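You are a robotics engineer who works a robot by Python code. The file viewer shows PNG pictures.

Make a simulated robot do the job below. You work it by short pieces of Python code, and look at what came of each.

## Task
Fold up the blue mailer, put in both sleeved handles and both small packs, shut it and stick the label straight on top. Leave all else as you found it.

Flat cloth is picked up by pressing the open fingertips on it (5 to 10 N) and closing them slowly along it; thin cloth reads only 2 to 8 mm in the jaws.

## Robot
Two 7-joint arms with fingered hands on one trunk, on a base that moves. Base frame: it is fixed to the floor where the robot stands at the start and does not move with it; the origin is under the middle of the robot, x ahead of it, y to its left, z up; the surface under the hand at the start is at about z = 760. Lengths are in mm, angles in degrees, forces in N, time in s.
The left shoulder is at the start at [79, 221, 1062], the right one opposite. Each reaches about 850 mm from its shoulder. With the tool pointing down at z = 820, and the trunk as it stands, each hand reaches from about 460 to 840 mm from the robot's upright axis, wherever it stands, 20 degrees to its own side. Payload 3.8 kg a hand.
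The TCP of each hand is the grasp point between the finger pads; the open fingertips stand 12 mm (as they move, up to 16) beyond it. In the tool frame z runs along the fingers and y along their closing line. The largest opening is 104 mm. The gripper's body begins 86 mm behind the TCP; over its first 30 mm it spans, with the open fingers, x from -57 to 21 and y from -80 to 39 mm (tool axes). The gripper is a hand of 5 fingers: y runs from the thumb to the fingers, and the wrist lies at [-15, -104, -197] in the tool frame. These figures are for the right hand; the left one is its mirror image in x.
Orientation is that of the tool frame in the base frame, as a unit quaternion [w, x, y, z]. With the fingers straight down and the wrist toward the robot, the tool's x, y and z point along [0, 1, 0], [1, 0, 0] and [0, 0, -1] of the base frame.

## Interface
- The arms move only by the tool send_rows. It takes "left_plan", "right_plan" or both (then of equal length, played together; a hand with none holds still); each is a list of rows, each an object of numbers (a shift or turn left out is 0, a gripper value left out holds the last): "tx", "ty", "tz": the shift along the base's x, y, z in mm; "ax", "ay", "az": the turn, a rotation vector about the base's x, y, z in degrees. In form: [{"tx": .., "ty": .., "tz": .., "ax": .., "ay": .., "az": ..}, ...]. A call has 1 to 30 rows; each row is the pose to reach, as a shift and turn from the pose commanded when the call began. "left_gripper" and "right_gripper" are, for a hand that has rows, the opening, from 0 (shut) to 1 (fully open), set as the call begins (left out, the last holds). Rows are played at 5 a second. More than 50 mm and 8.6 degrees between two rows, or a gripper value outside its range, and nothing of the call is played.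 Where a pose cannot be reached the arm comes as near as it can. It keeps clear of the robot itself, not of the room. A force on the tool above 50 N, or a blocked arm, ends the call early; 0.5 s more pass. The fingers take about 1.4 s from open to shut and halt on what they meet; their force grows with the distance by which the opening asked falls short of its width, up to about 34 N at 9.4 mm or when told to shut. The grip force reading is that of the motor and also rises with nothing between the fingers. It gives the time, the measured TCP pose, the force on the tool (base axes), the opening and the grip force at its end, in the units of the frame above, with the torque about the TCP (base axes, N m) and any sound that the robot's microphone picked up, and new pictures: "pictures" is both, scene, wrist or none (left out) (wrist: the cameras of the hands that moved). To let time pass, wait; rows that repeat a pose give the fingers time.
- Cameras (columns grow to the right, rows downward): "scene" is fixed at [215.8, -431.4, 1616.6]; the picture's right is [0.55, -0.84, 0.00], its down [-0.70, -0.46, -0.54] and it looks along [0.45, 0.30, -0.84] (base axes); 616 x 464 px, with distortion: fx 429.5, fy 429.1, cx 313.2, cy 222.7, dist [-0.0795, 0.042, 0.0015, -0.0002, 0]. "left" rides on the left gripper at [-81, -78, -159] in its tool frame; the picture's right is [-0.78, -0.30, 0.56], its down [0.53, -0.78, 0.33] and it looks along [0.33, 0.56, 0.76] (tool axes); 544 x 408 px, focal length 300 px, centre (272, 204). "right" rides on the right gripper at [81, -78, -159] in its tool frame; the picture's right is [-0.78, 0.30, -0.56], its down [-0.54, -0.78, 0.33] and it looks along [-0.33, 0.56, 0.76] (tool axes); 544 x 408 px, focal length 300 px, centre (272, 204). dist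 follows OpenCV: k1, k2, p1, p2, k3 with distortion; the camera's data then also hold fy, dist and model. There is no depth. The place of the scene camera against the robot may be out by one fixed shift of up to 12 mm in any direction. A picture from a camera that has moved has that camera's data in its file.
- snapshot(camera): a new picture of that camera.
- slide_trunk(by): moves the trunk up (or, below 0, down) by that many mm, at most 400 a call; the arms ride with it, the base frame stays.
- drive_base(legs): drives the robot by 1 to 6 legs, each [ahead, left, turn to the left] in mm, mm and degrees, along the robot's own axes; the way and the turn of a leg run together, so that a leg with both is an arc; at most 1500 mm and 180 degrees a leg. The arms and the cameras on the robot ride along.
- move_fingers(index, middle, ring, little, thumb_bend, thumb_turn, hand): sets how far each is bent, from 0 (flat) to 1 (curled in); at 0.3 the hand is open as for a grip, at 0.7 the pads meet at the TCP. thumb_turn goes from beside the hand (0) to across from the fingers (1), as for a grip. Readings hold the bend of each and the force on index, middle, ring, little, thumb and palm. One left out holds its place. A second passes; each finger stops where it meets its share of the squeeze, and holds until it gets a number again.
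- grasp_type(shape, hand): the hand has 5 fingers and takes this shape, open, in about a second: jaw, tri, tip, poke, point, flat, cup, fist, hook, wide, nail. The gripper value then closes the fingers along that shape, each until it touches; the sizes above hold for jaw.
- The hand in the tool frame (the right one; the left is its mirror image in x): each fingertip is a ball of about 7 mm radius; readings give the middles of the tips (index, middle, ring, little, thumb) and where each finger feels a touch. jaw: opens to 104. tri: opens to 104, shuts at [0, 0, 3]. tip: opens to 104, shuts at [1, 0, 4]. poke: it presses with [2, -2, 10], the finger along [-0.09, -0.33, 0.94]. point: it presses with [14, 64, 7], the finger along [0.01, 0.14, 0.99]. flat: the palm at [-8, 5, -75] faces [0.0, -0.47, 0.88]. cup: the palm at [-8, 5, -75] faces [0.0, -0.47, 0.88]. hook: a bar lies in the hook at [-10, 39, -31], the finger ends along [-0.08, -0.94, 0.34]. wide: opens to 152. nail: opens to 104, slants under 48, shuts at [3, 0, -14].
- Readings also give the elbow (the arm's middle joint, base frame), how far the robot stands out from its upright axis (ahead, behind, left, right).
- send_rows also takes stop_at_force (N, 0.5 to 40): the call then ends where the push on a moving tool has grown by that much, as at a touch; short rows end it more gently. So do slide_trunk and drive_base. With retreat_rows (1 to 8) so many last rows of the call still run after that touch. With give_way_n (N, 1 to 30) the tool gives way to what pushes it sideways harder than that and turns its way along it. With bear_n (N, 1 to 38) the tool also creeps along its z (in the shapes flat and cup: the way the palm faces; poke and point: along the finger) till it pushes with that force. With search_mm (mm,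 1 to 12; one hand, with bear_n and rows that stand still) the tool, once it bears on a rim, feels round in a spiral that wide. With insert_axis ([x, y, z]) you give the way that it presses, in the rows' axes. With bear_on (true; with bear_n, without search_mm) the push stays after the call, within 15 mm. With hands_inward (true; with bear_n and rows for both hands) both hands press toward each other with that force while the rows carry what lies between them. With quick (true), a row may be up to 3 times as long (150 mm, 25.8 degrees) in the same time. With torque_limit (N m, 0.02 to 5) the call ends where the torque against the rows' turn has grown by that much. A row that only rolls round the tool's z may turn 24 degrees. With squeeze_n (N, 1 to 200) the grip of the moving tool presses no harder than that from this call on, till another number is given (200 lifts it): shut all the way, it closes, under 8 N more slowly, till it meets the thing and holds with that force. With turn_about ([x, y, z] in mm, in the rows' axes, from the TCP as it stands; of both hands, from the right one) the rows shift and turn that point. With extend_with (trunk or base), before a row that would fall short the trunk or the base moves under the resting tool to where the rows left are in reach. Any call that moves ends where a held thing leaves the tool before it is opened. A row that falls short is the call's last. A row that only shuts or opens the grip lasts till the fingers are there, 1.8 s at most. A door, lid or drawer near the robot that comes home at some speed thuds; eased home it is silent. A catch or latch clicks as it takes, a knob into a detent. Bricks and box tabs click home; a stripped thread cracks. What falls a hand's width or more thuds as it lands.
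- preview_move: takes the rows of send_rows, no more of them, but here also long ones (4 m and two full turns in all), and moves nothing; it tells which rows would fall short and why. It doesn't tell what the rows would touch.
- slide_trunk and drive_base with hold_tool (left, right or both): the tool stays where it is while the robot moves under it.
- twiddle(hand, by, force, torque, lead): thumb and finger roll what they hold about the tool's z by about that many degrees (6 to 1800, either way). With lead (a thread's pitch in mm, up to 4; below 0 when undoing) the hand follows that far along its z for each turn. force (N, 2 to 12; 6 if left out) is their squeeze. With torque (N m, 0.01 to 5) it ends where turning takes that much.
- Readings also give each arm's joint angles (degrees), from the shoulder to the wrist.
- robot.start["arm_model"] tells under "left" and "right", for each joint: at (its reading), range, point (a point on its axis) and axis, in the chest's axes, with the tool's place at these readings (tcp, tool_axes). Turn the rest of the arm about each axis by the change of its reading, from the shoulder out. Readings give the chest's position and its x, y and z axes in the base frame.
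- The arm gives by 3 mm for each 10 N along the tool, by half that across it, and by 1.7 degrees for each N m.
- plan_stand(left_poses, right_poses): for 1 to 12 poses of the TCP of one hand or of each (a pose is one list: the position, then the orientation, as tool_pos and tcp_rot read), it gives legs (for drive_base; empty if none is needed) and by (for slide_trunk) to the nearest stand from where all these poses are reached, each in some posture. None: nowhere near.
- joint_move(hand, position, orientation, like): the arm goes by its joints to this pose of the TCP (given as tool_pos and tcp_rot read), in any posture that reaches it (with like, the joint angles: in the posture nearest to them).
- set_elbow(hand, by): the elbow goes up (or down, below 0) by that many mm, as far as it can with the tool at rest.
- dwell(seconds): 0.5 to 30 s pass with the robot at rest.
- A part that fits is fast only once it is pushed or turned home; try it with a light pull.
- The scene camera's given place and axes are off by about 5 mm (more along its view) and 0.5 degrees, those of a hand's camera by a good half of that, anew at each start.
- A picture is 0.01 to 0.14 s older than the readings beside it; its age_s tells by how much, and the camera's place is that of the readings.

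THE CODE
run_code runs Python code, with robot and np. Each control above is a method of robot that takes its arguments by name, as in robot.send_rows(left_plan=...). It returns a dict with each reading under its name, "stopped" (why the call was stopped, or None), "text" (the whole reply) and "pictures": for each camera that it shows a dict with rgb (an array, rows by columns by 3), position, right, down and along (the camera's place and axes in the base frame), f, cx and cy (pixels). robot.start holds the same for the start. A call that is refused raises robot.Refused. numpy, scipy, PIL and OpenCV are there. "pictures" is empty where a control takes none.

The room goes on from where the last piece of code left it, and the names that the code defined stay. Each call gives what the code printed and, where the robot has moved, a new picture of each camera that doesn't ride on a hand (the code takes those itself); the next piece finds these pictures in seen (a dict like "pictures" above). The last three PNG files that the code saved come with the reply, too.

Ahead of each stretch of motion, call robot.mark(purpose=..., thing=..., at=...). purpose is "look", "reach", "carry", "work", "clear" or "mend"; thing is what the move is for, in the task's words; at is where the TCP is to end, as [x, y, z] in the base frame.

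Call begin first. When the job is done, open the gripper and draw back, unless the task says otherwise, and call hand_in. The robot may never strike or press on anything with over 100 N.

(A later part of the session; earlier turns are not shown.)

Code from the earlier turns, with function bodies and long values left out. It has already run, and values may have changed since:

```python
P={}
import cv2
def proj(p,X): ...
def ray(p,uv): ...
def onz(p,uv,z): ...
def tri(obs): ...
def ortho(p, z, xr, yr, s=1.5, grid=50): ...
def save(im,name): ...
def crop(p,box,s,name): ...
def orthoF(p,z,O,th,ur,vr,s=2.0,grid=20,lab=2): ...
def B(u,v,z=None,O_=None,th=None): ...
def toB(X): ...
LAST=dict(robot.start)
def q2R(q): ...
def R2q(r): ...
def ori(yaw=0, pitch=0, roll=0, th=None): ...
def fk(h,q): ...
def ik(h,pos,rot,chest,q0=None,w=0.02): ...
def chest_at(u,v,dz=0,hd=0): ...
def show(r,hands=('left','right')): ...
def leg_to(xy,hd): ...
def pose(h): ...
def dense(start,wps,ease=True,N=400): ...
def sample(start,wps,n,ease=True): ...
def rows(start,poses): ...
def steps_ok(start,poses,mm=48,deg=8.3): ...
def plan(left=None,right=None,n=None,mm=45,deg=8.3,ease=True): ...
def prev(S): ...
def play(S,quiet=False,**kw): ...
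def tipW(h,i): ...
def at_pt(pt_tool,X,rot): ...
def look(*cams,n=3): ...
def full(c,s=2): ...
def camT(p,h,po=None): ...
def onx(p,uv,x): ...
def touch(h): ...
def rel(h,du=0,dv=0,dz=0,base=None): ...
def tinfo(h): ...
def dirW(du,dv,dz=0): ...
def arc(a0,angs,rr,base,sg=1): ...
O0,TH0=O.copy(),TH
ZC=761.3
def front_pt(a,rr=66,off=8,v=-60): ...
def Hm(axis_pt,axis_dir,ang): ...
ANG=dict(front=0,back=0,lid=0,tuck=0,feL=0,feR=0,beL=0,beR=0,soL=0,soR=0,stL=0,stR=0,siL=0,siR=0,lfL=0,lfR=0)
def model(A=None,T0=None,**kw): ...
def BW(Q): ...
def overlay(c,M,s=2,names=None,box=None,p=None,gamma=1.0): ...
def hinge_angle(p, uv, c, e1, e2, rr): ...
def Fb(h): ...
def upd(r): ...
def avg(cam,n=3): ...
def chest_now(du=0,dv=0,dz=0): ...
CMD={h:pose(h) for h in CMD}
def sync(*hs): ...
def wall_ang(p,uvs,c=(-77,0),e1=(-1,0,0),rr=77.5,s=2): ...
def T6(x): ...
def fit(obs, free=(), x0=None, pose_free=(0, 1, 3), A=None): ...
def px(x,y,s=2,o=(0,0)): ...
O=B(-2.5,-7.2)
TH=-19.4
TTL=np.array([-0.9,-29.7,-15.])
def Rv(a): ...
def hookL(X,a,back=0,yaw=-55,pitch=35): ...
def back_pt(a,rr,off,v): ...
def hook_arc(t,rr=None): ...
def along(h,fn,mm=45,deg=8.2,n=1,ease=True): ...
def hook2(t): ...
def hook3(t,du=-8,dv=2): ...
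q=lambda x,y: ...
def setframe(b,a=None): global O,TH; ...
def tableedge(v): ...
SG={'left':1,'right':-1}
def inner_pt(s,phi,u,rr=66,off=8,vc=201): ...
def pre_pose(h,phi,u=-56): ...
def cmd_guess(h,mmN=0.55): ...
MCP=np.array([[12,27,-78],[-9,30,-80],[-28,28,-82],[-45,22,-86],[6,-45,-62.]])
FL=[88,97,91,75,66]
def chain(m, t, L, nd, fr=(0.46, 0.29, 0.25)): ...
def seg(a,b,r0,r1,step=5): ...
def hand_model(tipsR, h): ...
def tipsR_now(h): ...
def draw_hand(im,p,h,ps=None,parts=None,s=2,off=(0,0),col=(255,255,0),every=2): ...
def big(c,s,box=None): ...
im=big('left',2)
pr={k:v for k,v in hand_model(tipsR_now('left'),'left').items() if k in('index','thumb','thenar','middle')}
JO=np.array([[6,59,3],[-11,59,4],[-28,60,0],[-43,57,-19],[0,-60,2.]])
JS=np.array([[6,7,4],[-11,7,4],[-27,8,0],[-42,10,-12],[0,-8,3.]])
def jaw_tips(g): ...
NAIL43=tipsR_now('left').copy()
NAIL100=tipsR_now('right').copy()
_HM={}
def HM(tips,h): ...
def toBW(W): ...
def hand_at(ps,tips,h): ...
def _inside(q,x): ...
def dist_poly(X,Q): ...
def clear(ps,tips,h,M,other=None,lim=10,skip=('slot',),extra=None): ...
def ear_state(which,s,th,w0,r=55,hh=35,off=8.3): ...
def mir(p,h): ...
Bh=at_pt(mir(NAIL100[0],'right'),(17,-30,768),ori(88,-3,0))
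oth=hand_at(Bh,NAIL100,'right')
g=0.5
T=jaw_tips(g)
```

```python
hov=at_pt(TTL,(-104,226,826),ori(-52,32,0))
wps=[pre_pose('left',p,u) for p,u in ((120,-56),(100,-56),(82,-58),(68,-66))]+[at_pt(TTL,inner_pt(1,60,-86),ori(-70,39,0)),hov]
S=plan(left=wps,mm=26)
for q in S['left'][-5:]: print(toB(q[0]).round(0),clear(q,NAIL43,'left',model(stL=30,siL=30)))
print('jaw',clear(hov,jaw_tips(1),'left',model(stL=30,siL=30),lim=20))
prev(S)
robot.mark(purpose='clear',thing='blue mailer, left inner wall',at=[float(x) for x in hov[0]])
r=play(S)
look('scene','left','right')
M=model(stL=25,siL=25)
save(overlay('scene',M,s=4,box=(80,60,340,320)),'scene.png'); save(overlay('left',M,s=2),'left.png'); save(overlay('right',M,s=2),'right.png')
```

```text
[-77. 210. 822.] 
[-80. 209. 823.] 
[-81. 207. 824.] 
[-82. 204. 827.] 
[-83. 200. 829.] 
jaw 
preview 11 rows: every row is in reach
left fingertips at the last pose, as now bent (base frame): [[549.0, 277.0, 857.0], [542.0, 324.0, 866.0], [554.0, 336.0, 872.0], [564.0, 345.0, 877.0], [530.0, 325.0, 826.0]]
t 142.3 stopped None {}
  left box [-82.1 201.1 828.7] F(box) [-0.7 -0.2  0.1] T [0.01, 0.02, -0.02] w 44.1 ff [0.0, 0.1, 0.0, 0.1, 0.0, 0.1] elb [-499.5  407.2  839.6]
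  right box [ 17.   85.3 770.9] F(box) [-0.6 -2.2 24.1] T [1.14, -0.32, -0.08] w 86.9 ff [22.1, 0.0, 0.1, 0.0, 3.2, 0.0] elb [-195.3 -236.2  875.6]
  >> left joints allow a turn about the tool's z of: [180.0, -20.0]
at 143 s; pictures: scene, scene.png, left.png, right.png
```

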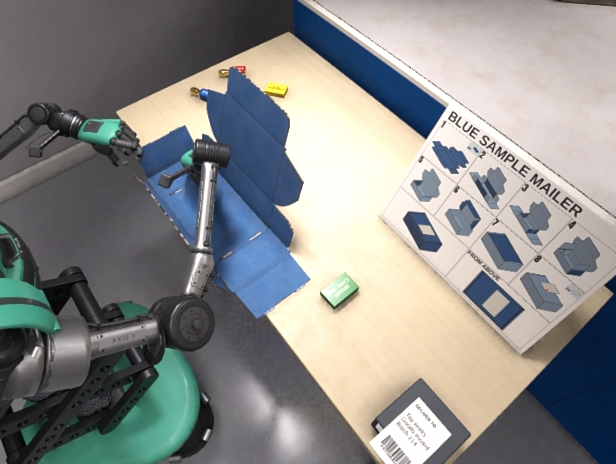

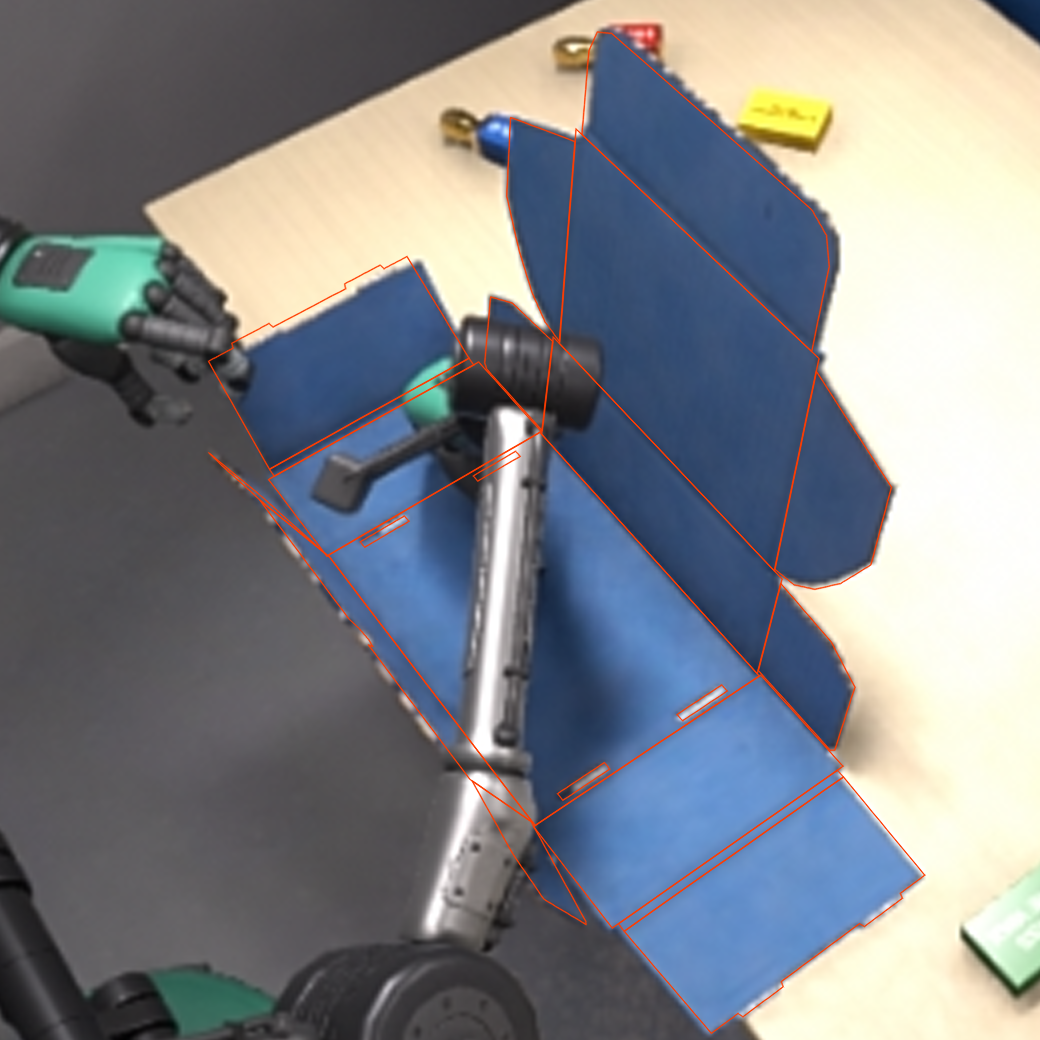

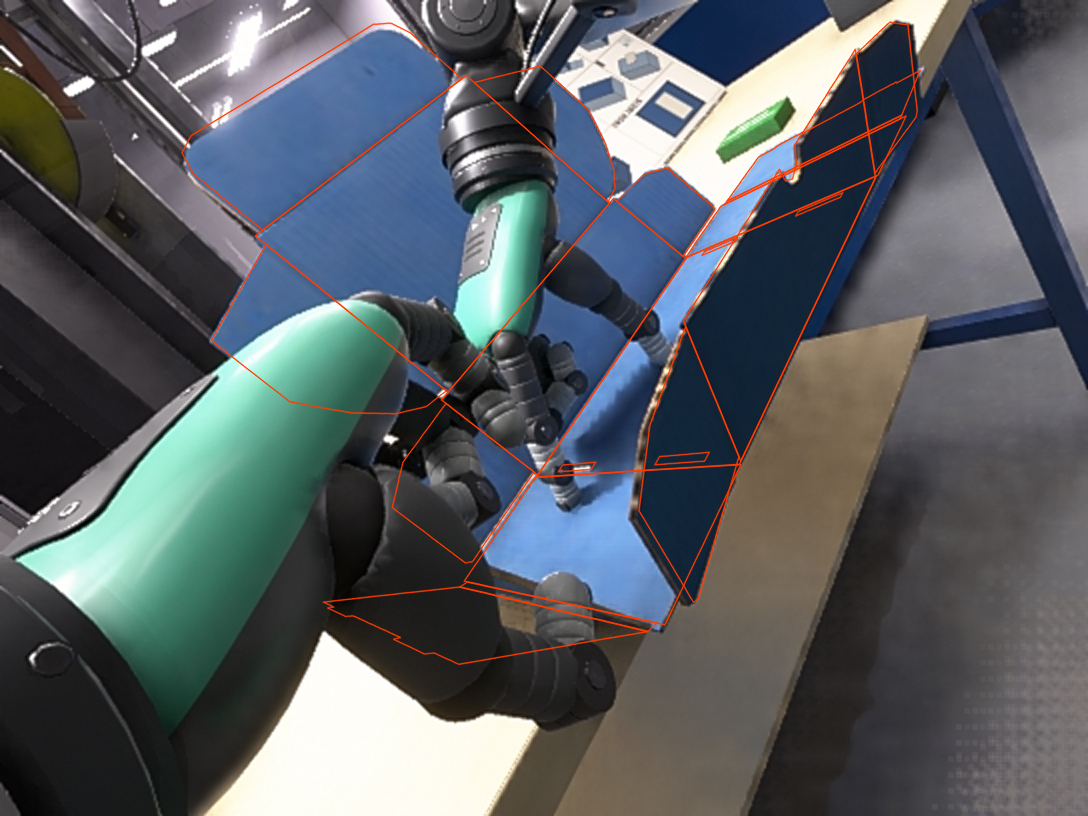

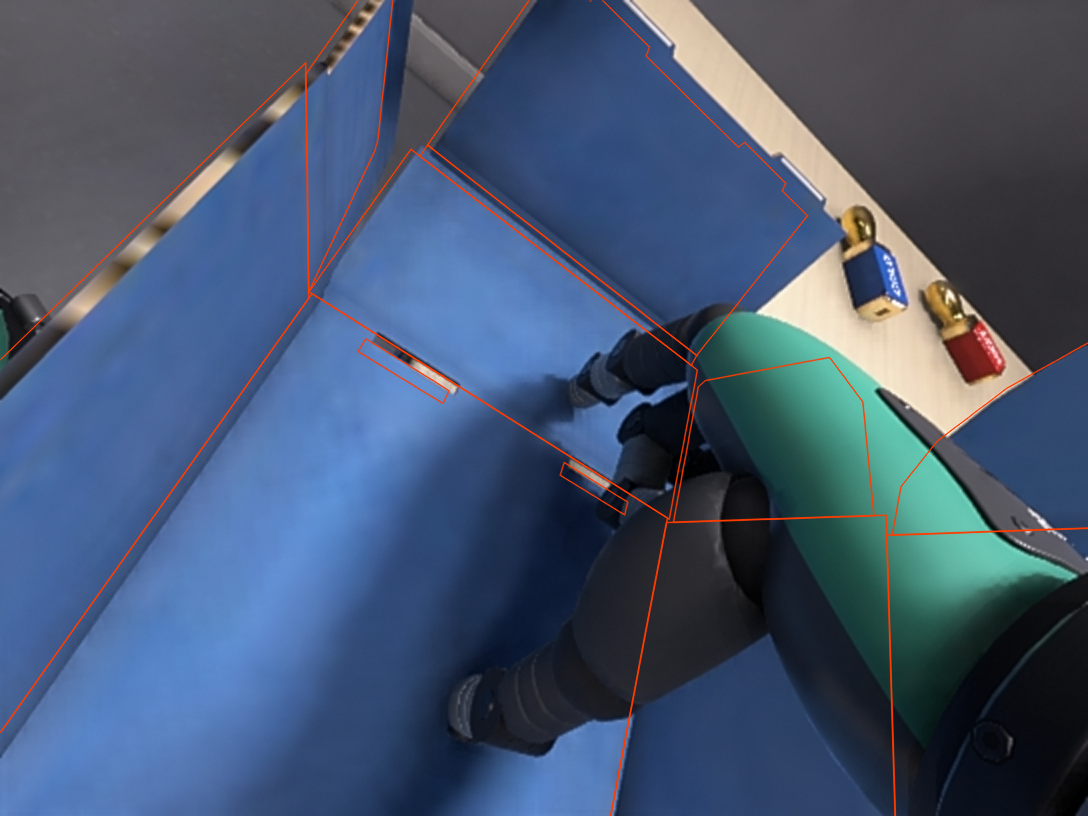

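```python
ANG.update(stL=36,siL=36)
def mind(ps,tips,h,M,names,ex=()):
    Hd=hand_at(ps,tips,h); A=np.vstack([Q[::2] for n,Q in Hd.items() if n not in ex])
    return min((dist_poly(A[:,:3],M[n])-A[:,3]-0.8).min() for n in names)
T=jaw_tips(0.5)
res=[]
Ms={th:None for th in (-5,10,25,45)}
for rr in (50,56):
  st={th:ear_state('b',1,th,71.4,r=rr,hh=42) for th in Ms}
  MM={th:model(back=st[th][0],feL=82,beL=max(th,0)) for th in Ms}
  for yaw in (-45,-30,-15,0,15):
    for pitch in (0,15,30):
      for roll in (0,-10,-20,-30):
        rot=ori(yaw,pitch,roll); d=[];e=[]
        for th in Ms:
            ps=at_pt(mir(T[0],'left'),st[th][1],rot)
            d.append(mind(ps,T,'left',MM[th],['siL','lfL','lid','soL'])); e.append(mind(ps,T,'left',MM[th],['beL','back']))
        res.append((min(d),rr,yaw,pitch,roll,np.round(d),np.round(e)))
res.sort(key=lambda x:-x[0])
for x in res[:22]: print(x)
```

```text
(np.float64(3.3400482837565155), 50, -15, 0, -10, array([3., 6., 4., 4.]), array([5., 2., 2., 1.]))
(np.float64(1.4542727045124682), 50, -15, 15, 0, array([10., 10.,  1.,  8.]), array([-3., -4., -2., -3.]))
(np.float64(1.1912549569298718), 56, -15, 0, 0, array([1., 6., 2., 6.]), array([5., 1., 1., 0.]))
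(np.float64(-0.07730648156296138), 56, -15, 0, -10, array([ 8.,  9.,  2., -0.]), array([6., 2., 2., 1.]))
(np.float64(-0.6079842921761796), 50, -30, 0, -10, array([-1., -1.,  2.,  9.]), array([5., 1., 2., 1.]))
(np.float64(-0.6827046083919479), 50, 15, 15, 0, array([ 6., -1.,  2.,  9.]), array([-2., -3., -0., -1.]))
(np.float64(-0.7305340783007097), 50, 0, 15, 0, array([ 8.,  3., -1.,  7.]), array([-3., -3., -1., -2.]))
(np.float64(-0.812086126859578), 50, -15, 0, -20, array([12., 12.,  3., -1.]), array([6., 2., 3., 2.]))
(np.float64(-0.8157140314018083), 50, 15, 30, 0, array([-1.,  0.,  3.,  7.]), array([-8., -7., -7., -5.]))
(np.float64(-1.7317788093503277), 50, -15, 30, 0, array([-1.,  4., -2.,  6.]), array([-7., -6., -5., -4.]))
(np.float64(-1.8433576143823374), 50, -30, 0, 0, array([-2.,  1.,  3.,  7.]), array([ 3.,  1.,  1., -2.]))
(np.float64(-2.267409461413509), 50, -15, 15, -10, array([12., 12., -2.,  2.]), array([-1., -1.,  1.,  1.]))
(np.float64(-2.2972154543520373), 50, 0, 30, 0, array([-1., -2., -1.,  6.]), array([-8., -6., -6., -5.]))
(np.float64(-2.529357560386119), 50, -15, 0, 0, array([-3.,  1.,  5.,  9.]), array([4., 1., 1., 1.]))
(np.float64(-2.748095433729227), 50, 0, 0, 0, array([-3.,  0., -1.,  7.]), array([5., 2., 2., 1.]))
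(np.float64(-3.329046986192605), 56, -15, 15, 0, array([ 5.,  5., -3.,  4.]), array([-2., -3., -1., -1.]))
(np.float64(-3.567777491714055), 56, -15, 15, -10, array([ 6.,  6., -4., -2.]), array([0., 0., 1., 1.]))
(np.float64(-3.7809750798930413), 50, 15, 0, 0, array([-4., -2., -0.,  8.]), array([ 0., -1.,  2.,  2.]))
(np.float64(-3.788350208904311), 50, -15, 0, -30, array([ 3.,  4.,  3., -4.]), array([6., 2., 3., 3.]))
(np.float64(-4.182745850841886), 50, -30, 0, -20, array([-4., -4., -2.,  6.]), array([6., 2., 2., 2.]))
(np.float64(-4.238375900530541), 50, -15, 15, -20, array([ 4.,  6., -3., -4.]), array([1., 1., 2., 2.]))
(np.float64(-4.501995212423943), 56, -15, 0, -20, array([ 6.,  6.,  3., -5.]), array([6., 2., 2., 2.]))
at 143 s; pictures: none, as the robot has not moved
```

```python
for nm,T in (('n100',NAIL100),('n43',NAIL43)):
  res=[]
  for rr,hh in ((52,50),(58,48)):
    st={th:ear_state('b',1,th,71.4,r=rr,hh=hh) for th in Ms}
    MM={th:model(back=st[th][0],feL=82,beL=max(th,0)) for th in Ms}
    for yaw in (-45,-30,-15,0,15):
      for pitch in (-10,0,10,20):
        for roll in (0,-10,-20,-30):
          rot=ori(yaw,pitch,roll); d=[];e=[]
          for th in Ms:
            ps=at_pt(mir(T[0],'left'),st[th][1],rot)
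            d.append(mind(ps,T,'left',MM[th],['siL','lfL','lid','soL','feL'])); e.append(mind(ps,T,'left',MM[th],['beL','back']))
          if min(e)>-2: res.append((round(min(d),1),rr,yaw,pitch,roll,np.round(d),np.round(e)))
  res.sort(key=lambda x:-x[0]); print(nm)
  for x in res[:10]: print(x)
```

```text
n100
(np.float64(7.1), 52, -15, -10, -10, array([ 7.,  8., 10., 14.]), array([-1., -2.,  0.,  0.]))
(np.float64(6.5), 52, 0, -10, -10, array([ 6., 10., 12., 17.]), array([-1., -2.,  0.,  0.]))
(np.float64(3.6), 52, 15, -10, -10, array([6., 9., 9., 4.]), array([-1., -2.,  0.,  0.]))
(np.float64(2.4), 52, -45, -10, -10, array([7., 5., 2., 6.]), array([-0., -2.,  0., -0.]))
(np.float64(-0.8), 52, -15, -10, -20, array([-1., -0.,  1.,  3.]), array([ 1., -0.,  1.,  1.]))
(np.float64(-1.6), 52, 0, -10, -20, array([-2.,  1.,  1.,  6.]), array([-0., -1.,  1.,  1.]))
(np.float64(-2.1), 52, -45, -10, -20, array([10.,  2., -2., -1.]), array([3., 0., 1., 1.]))
(np.float64(-4.0), 58, -45, -10, -20, array([ 7., -4., -2., -3.]), array([3., 0., 1., 1.]))
(np.float64(-5.5), 52, -30, -10, -10, array([-5., -3., -6., -4.]), array([-0., -2.,  0.,  0.]))
(np.float64(-5.5), 58, -30, -10, -20, array([ 1., -3., -6., -5.]), array([ 2., -0.,  1.,  1.]))
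n43
(np.float64(-7.8), 58, -45, -10, -30, array([-4., -4., -7., -8.]), array([5., 3., 2., 0.]))
(np.float64(-8.2), 58, -45, 10, -30, array([-5., -5., -8., -8.]), array([3., 3., 3., 1.]))
(np.float64(-8.5), 58, -45, 0, -30, array([-4., -4., -7., -8.]), array([4., 3., 2., 1.]))
(np.float64(-8.7), 58, -30, -10, -20, array([-9., -8., -6., -3.]), array([-2., -1.,  3.,  1.]))
(np.float64(-9.0), 52, -45, -10, -20, array([-8., -8., -9., -7.]), array([-2.,  0.,  2., -0.]))
(np.float64(-9.2), 58, -45, -10, -20, array([-6., -6., -8., -9.]), array([ 3.,  3.,  2., -0.]))
(np.float64(-9.2), 58, -45, 0, -20, array([-4., -4., -7., -9.]), array([2., 3., 2., 0.]))
(np.float64(-9.5), 58, -45, 20, -20, array([ -5.,  -5.,  -8., -10.]), array([1., 2., 2., 1.]))
(np.float64(-9.6), 58, -45, 20, -30, array([ -7.,  -8.,  -8., -10.]), array([2., 2., 3., 1.]))
(np.float64(-10.1), 58, -45, 0, -10, array([ -7.,  -5.,  -8., -10.]), array([-0.,  1.,  2., -2.]))
at 143 s; pictures: none, as the robot has not moved
```

```python
T=NAIL100
def fe_pose(h,th,w0=74):
    s=SG[h]; w,X=ear_state('f',s,th,w0,r=55,hh=38); f=np.clip(th/150,0,1)
    return at_pt(mir(T[4],h),X,ori(-s*(48-8*f),26-8*f,0))
Bh=at_pt(mir(T[0],'right'),(17,-30,769),ori(88,-3,0)); oth=hand_at(Bh,T,'right')
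for th in (-16,0,20,45,70,90,120,140,150):
    w,X=ear_state('f',1,th,74,r=55,hh=38); print(th,clear(fe_pose('left',th),T,'left',model(front=w,feL=max(th,-8)),oth))
cmd_guess('right')
via=at_pt(mir(T[4],'left'),(-128,196,796),ori(-50,29,0))
S=plan(left=[via,fe_pose('left',-17)],right=[rel('right',dz=30),rel('right',dz=18,base=Bh),Bh])
for a,b in zip(S['left'],S['right']): print(toB(a[0]).round(0),toB(b[0]).round(0),clear(a,T,'left',model()),'|',clear(b,T,'right',model()))
prev(S)
Q=S['left']+[fe_pose('left',th) for th in range(0,151,15)]
prev({'left':Q})
```

```text
-16 feL:thumb 3
0 feL:thumb -2
20 feL:thumb 0
45 feL:thumb 0
70 feL:thumb -1
90 feL:thumb -1
120 feL:thumb 0
140 feL:thumb -0
150 feL:thumb 0
[-86. 195. 829.] [ 17.  85. 776.]  | base:thumb 5 soL:index 4 table:index 6
[-90. 188. 829.] [ 17.  85. 788.]  | 
[-93. 179. 829.] [ 17.  74. 789.]  | 
[-94. 170. 828.] [ 17.  46. 790.]  | 
[-95. 161. 828.] [ 16.   7. 791.]  | 
[-95. 153. 827.] [ 16. -33. 792.]  | 
[-91. 145. 825.] [ 16. -66. 792.]  | 
[-86. 138. 823.] [ 15. -84. 792.]  | 
[-80. 133. 821.] [ 15. -88. 791.] feL:thumb 8 | 
[-75. 129. 820.] [ 15. -88. 774.] feL:thumb 4 | base:index -0 soR:thumb 5 table:index 1
preview 10 rows: every row is in reach
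left fingertips at the last pose, as now bent (base frame): [[537.0, 205.0, 845.0], [527.0, 250.0, 860.0], [539.0, 262.0, 866.0], [548.0, 271.0, 872.0], [514.0, 254.0, 820.0]]
right fingertips at the last pose, as now bent (base frame): [[568.0, 38.0, 764.0], [558.0, -18.0, 820.0], [573.0, -25.0, 827.0], [584.0, -30.0, 833.0], [531.0, -68.0, 777.0]]
preview 21 rows: left hand would fall short: row 20, 21 (row 20: the arm would meet the other arm; short by 16.0 mm and 1.0 degrees; another posture of the arm reaches the last pose; with extend_with the robot looks for a place from which the rows are in reach)
left fingertips at the last pose, as now bent (base frame): [[568.0, 100.0, 854.0], [553.0, 141.0, 875.0], [564.0, 155.0, 881.0], [572.0, 164.0, 888.0], [537.0, 148.0, 836.0]]
at 145 s; pictures: scene
```

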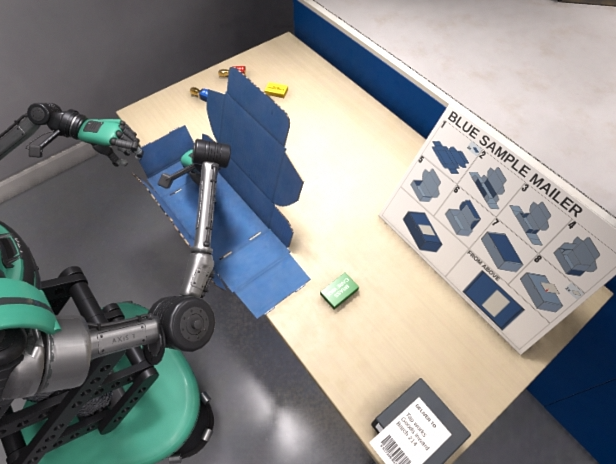

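```python
robot.mark(purpose='reach',thing='blue mailer, left front ear',at=[float(x) for x in S['left'][-1][0]])
r=play(S,left_gripper=1.0)
robot.mark(purpose='work',thing='blue mailer, hold the floor down',at=[float(x) for x in Bh[0]])
r=play({'right':[CMD['right']]*4},bear_n=26,bear_on=True)
tinfo('left');tinfo('right')
Q=along('left',lambda s: fe_pose('left',-17+s*167),mm=20)
prev({'left':Q})
look('scene','left','right')
M=model()
save(overlay('scene',M,s=4,box=(80,60,340,320)),'scene.png'); save(overlay('left',M,s=2),'left.png'); save(overlay('right',M,s=2),'right.png')
```

```text
t 147.5 stopped None {}
  left box [-74.1 131.2 819. ] F(box) [ 1.   0.5 -0.2] T [-0.04, 0.0, 0.0] w 104.0 ff [0.1, 0.0, 0.1, 0.0, 0.1, 0.0] elb [-459.9  404.6  825.7]
  right box [ 15.3 -92.3 776.4] F(box) [-1.4 -2.5  6.9] T [0.47, -0.1, 0.06] w 91.8 ff [7.5, 0.1, 0.0, 0.0, 0.0, 0.0] elb [-235.7 -344.   877.5]
  >> left joints allow a turn about the tool's z of: [210.0, 0.0]
  >> right joints allow a turn about the tool's z of: [120.0, -140.0]
t 148.8 stopped None {}
  left box [-76.5 130.9 818.8] F(box) [ 0.4 -0.1 -0.3] T [0.0, -0.01, -0.04] w 104.0 ff [0.0, 0.1, 0.0, 0.1, 0.1, 0.0] elb [-457.9  405.7  824.1]
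  right box [ 14.2 -92.1 773.4] F(box) [-2.8 -2.  24.4] T [1.45, -0.38, 0.11] w 92.6 ff [24.0, 0.1, 0.0, 0.0, 0.0, 0.0] elb [-241.3 -344.1  875.4]
  >> right joints allow a turn about the tool's z of: [150.0, -140.0]
    left index tip [-41.5  91.2 842.4] tool [-0.6 57.9  2.2] touch None
    left thumb tip [-111.3  169.1  790.5] tool [ -0.1 -58.9   2.5] touch None
    right index tip [ 15.4 -35.1 768. ] tool [ 0.2 57.2  2.6] touch (array([ 12.5, -29.1, 763.3]), 'rel', array([-2.9,  6.1, -4.7]))
    right thumb tip [  12.9 -151.1  775.3] tool [ -0.2 -59.    1. ] touch None
preview 11 rows: every row is in reach
left fingertips at the last pose, as now bent (base frame): [[586.0, 74.0, 848.0], [553.0, 141.0, 875.0], [564.0, 155.0, 881.0], [572.0, 164.0, 888.0], [525.0, 168.0, 811.0]]
at 149 s; pictures: scene, scene.png, left.png, right.png
```

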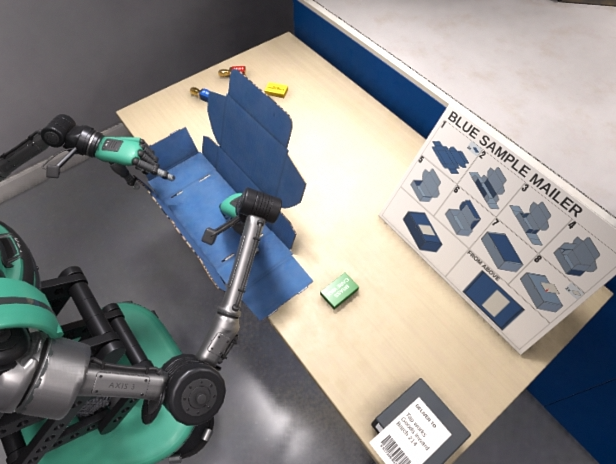

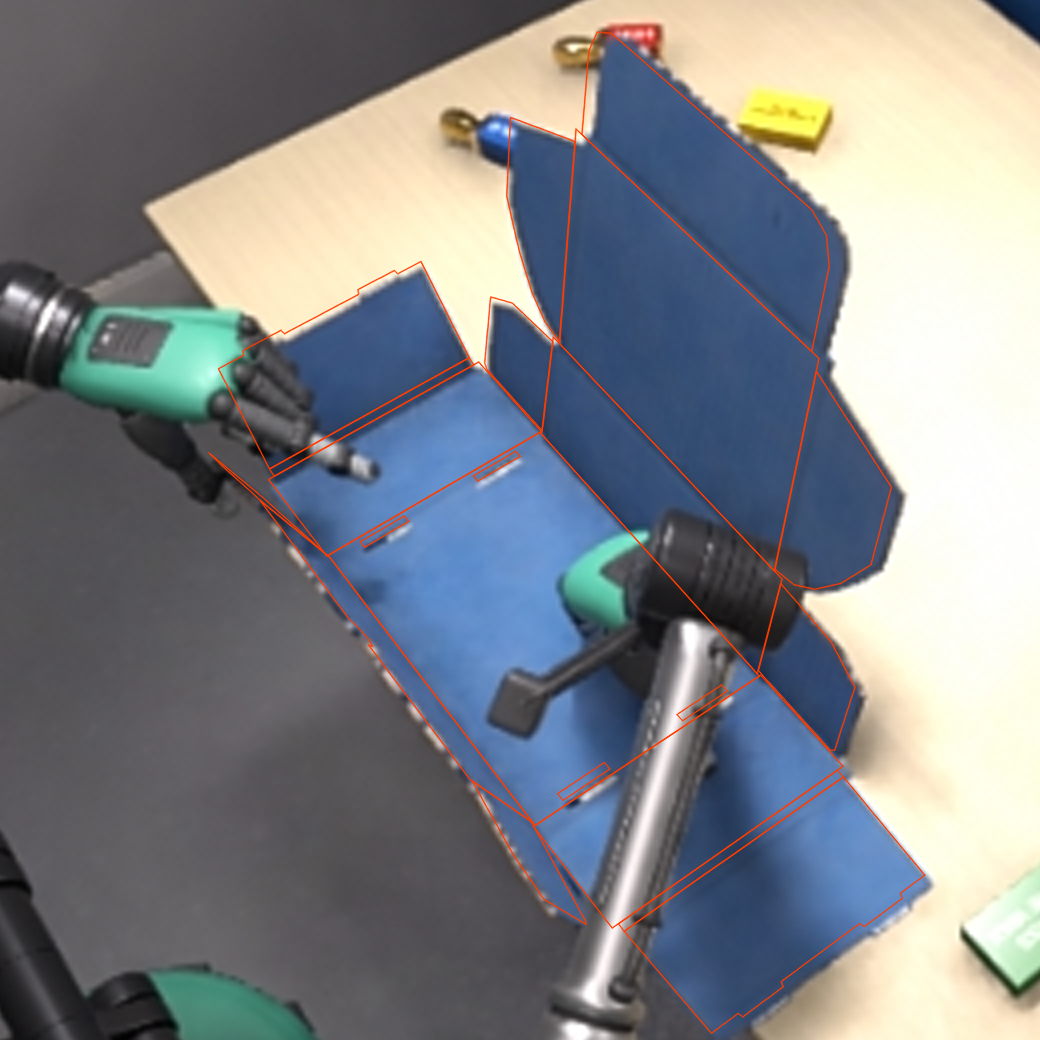

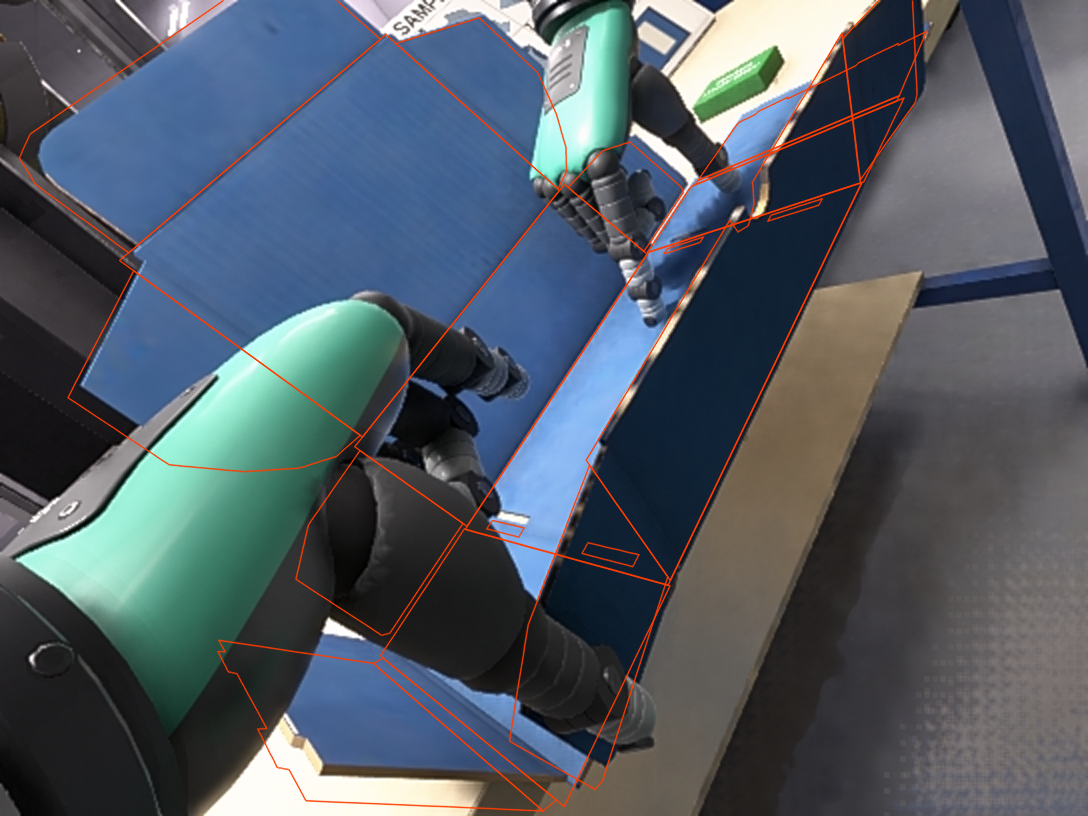

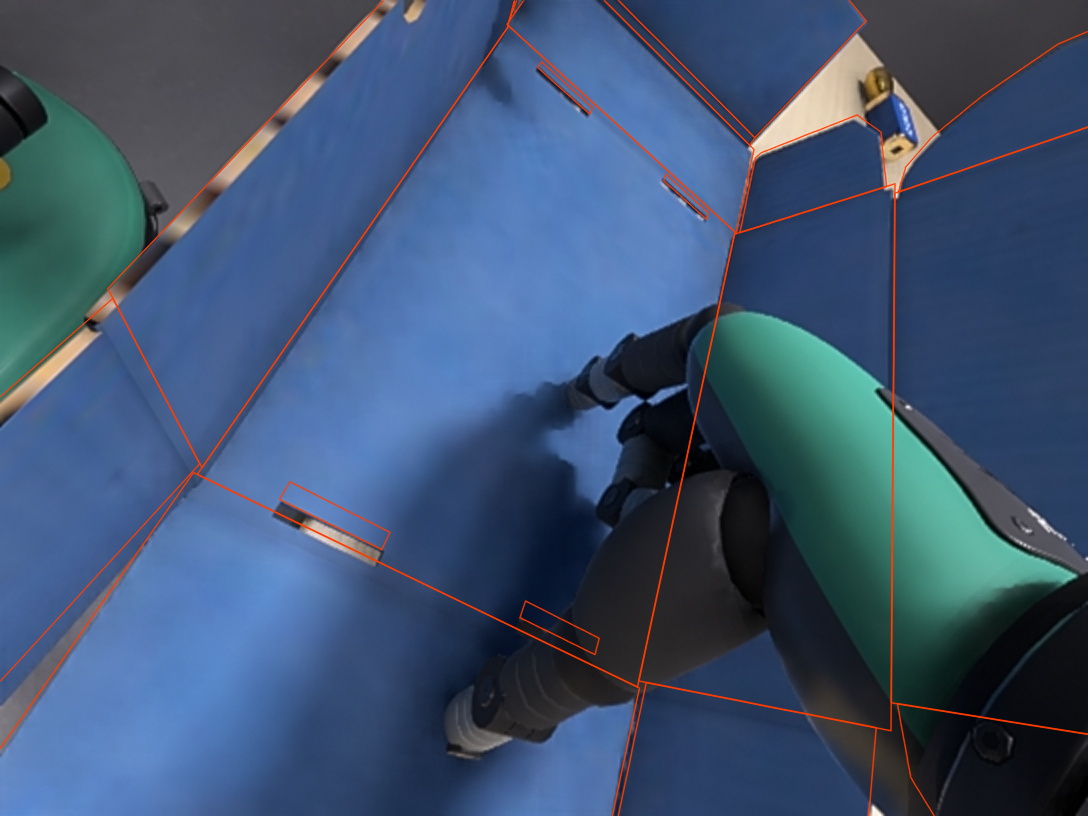

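```python
sc=lambda x,y: px(x,y,4,(80,60))
obs=[(P['right'],'slotRb',0,px(384,548)),(P['right'],'slotRb',1,px(283,502)),(P['right'],'slotRb',2,px(273,517)),(P['right'],'slotRb',3,px(375,565)),
(P['right'],'slotLb',1,px(537,68)),(P['right'],'slotLb',0,px(585,115)),(P['right'],'slotLa',0,px(661,181)),(P['right'],'slotLa',1,px(704,221)),
(P['scene'],'siR',10,sc(932,885)),(P['scene'],'siL',10,sc(423,268)),(P['scene'],'soR',2,sc(850,776)),(P['left'],'siL',1,px(320,773)),(P['scene'],'lfR',5,sc(904,496))]
b,a=fit(obs,free=('siL','back'))
setframe(b,a)
M=model()
save(overlay('scene',M,s=4,box=(80,60,340,320)),'scene.png'); save(overlay('left',M,s=2),'left.png'); save(overlay('right',M,s=2),'right.png')
print(tableedge(-270),tableedge(0),tableedge(270))
```

```text
pose [ 0.2 -4.7  0.   0.3  0.   0. ] {'siL': np.float64(37.3), 'back': np.float64(70.7)} res [[0.1, -0.1], [-0.3, -1.9], [-0.6, -0.3], [0.5, 0.3], [-2.0, 1.9], [0.1, 1.5], [-0.3, 1.9], [-0.2, 1.1], [-0.2, -1.8], [0.0, -0.6], [-0.4, -1.7], [1.0, 0.3], [-0.7, -1.9]]
frame [561.1  72.1] -17.01
-55.486392960867896 -46.16935882386978 -36.85232468687166
at 149 s; pictures: scene.png, left.png, right.png
```

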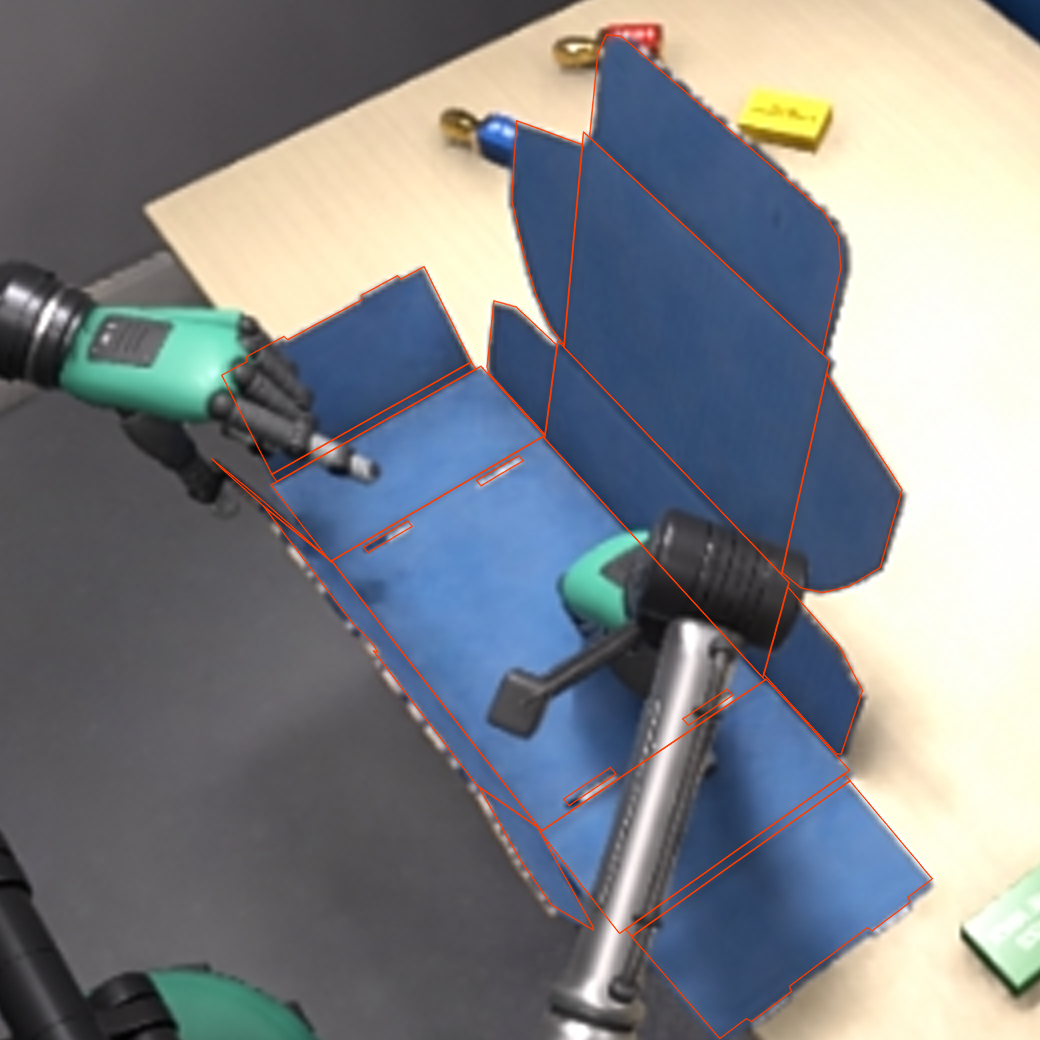

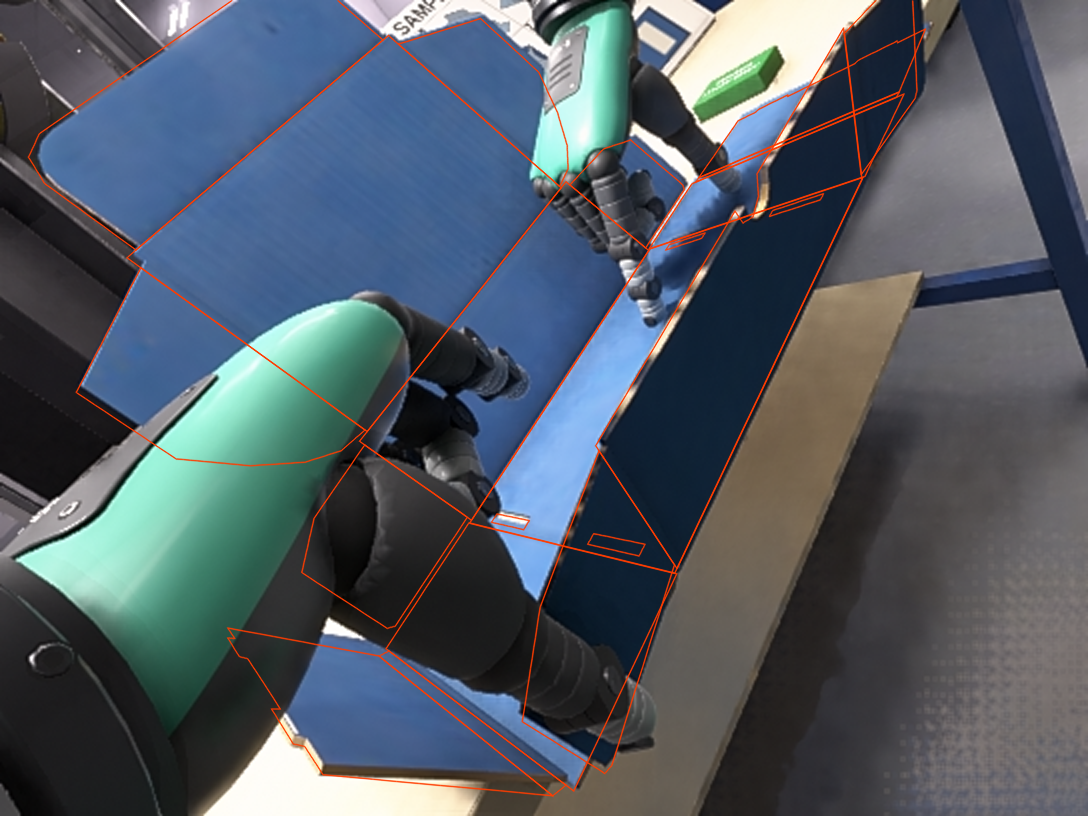

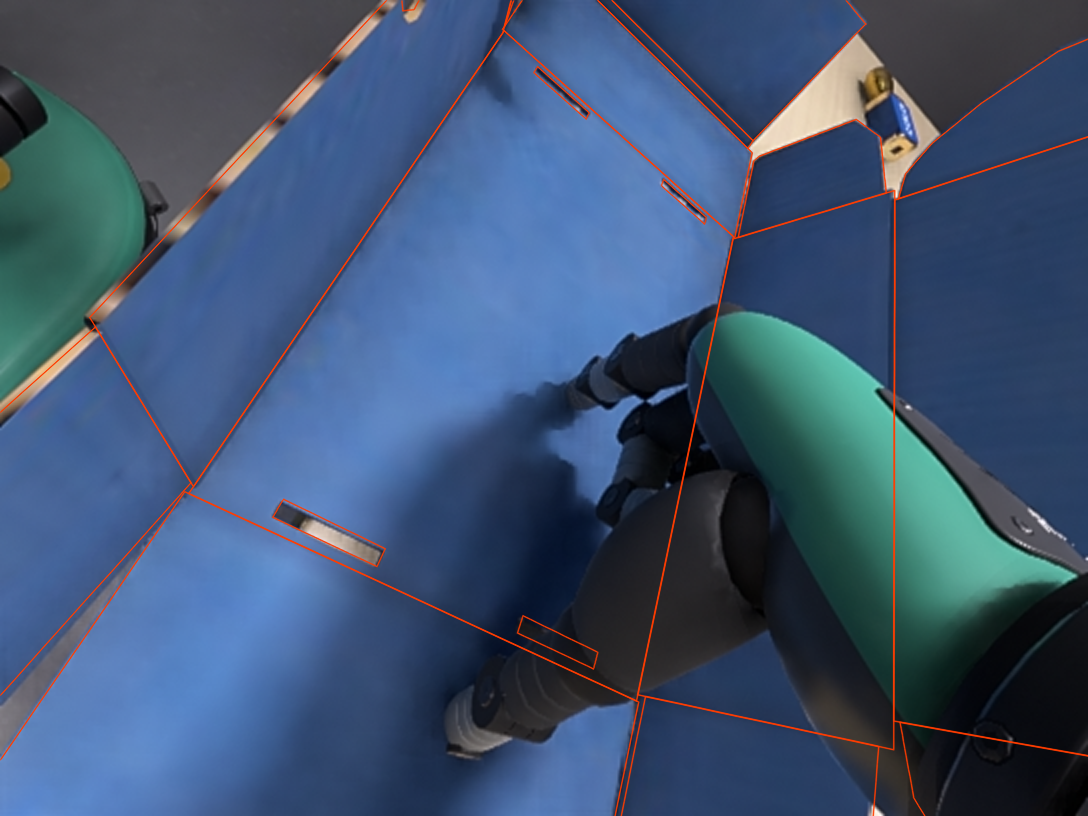

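```python
Q=along('left',lambda s: fe_pose('left',-12+s*160),mm=17)
robot.mark(purpose='work',thing='blue mailer, fold the left front ear in',at=[float(x) for x in Q[-1][0]])
r=play({'left':Q})
tinfo('left')
look('scene','left','right')
M=model(front=66,feL=148)
save(overlay('scene',M,s=4,box=(80,60,340,320)),'scene.png'); save(overlay('left',M,s=2,names=('front','fe','base')),'left.png'); save(overlay('right',M,s=2),'right.png')
```

```text
t 152.3 stopped None {}
  left box [-18.7  42.1 831.9] F(box) [0.3 0.3 0.2] T [0.03, -0.04, -0.05] w 99.9 ff [0.0, 0.1, 0.0, 0.0, 1.0, 0.0] elb [-327.5  345.3  799.2]
  right box [ 13.5 -87.3 773.1] F(box) [-1.9 -1.6 27.2] T [1.54, -0.46, 0.11] w 92.6 ff [25.8, 0.0, 0.1, 0.1, 0.0, 0.1] elb [-240.7 -339.2  873.7]
  >> left joints allow a turn about the tool's z of: [220.0, -80.0]
    left index tip [ 23.3   5.7 848.2] tool [-0.6 57.9  2.2] touch None
    left thumb tip [-60.7  77.7 810.8] tool [ -0.1 -58.9   2.5] touch (array([-67.7,  76.5, 807.7]), 'rel', array([-7. , -1.2, -3.1]))
at 153 s; pictures: scene, scene.png, left.png, right.png
```

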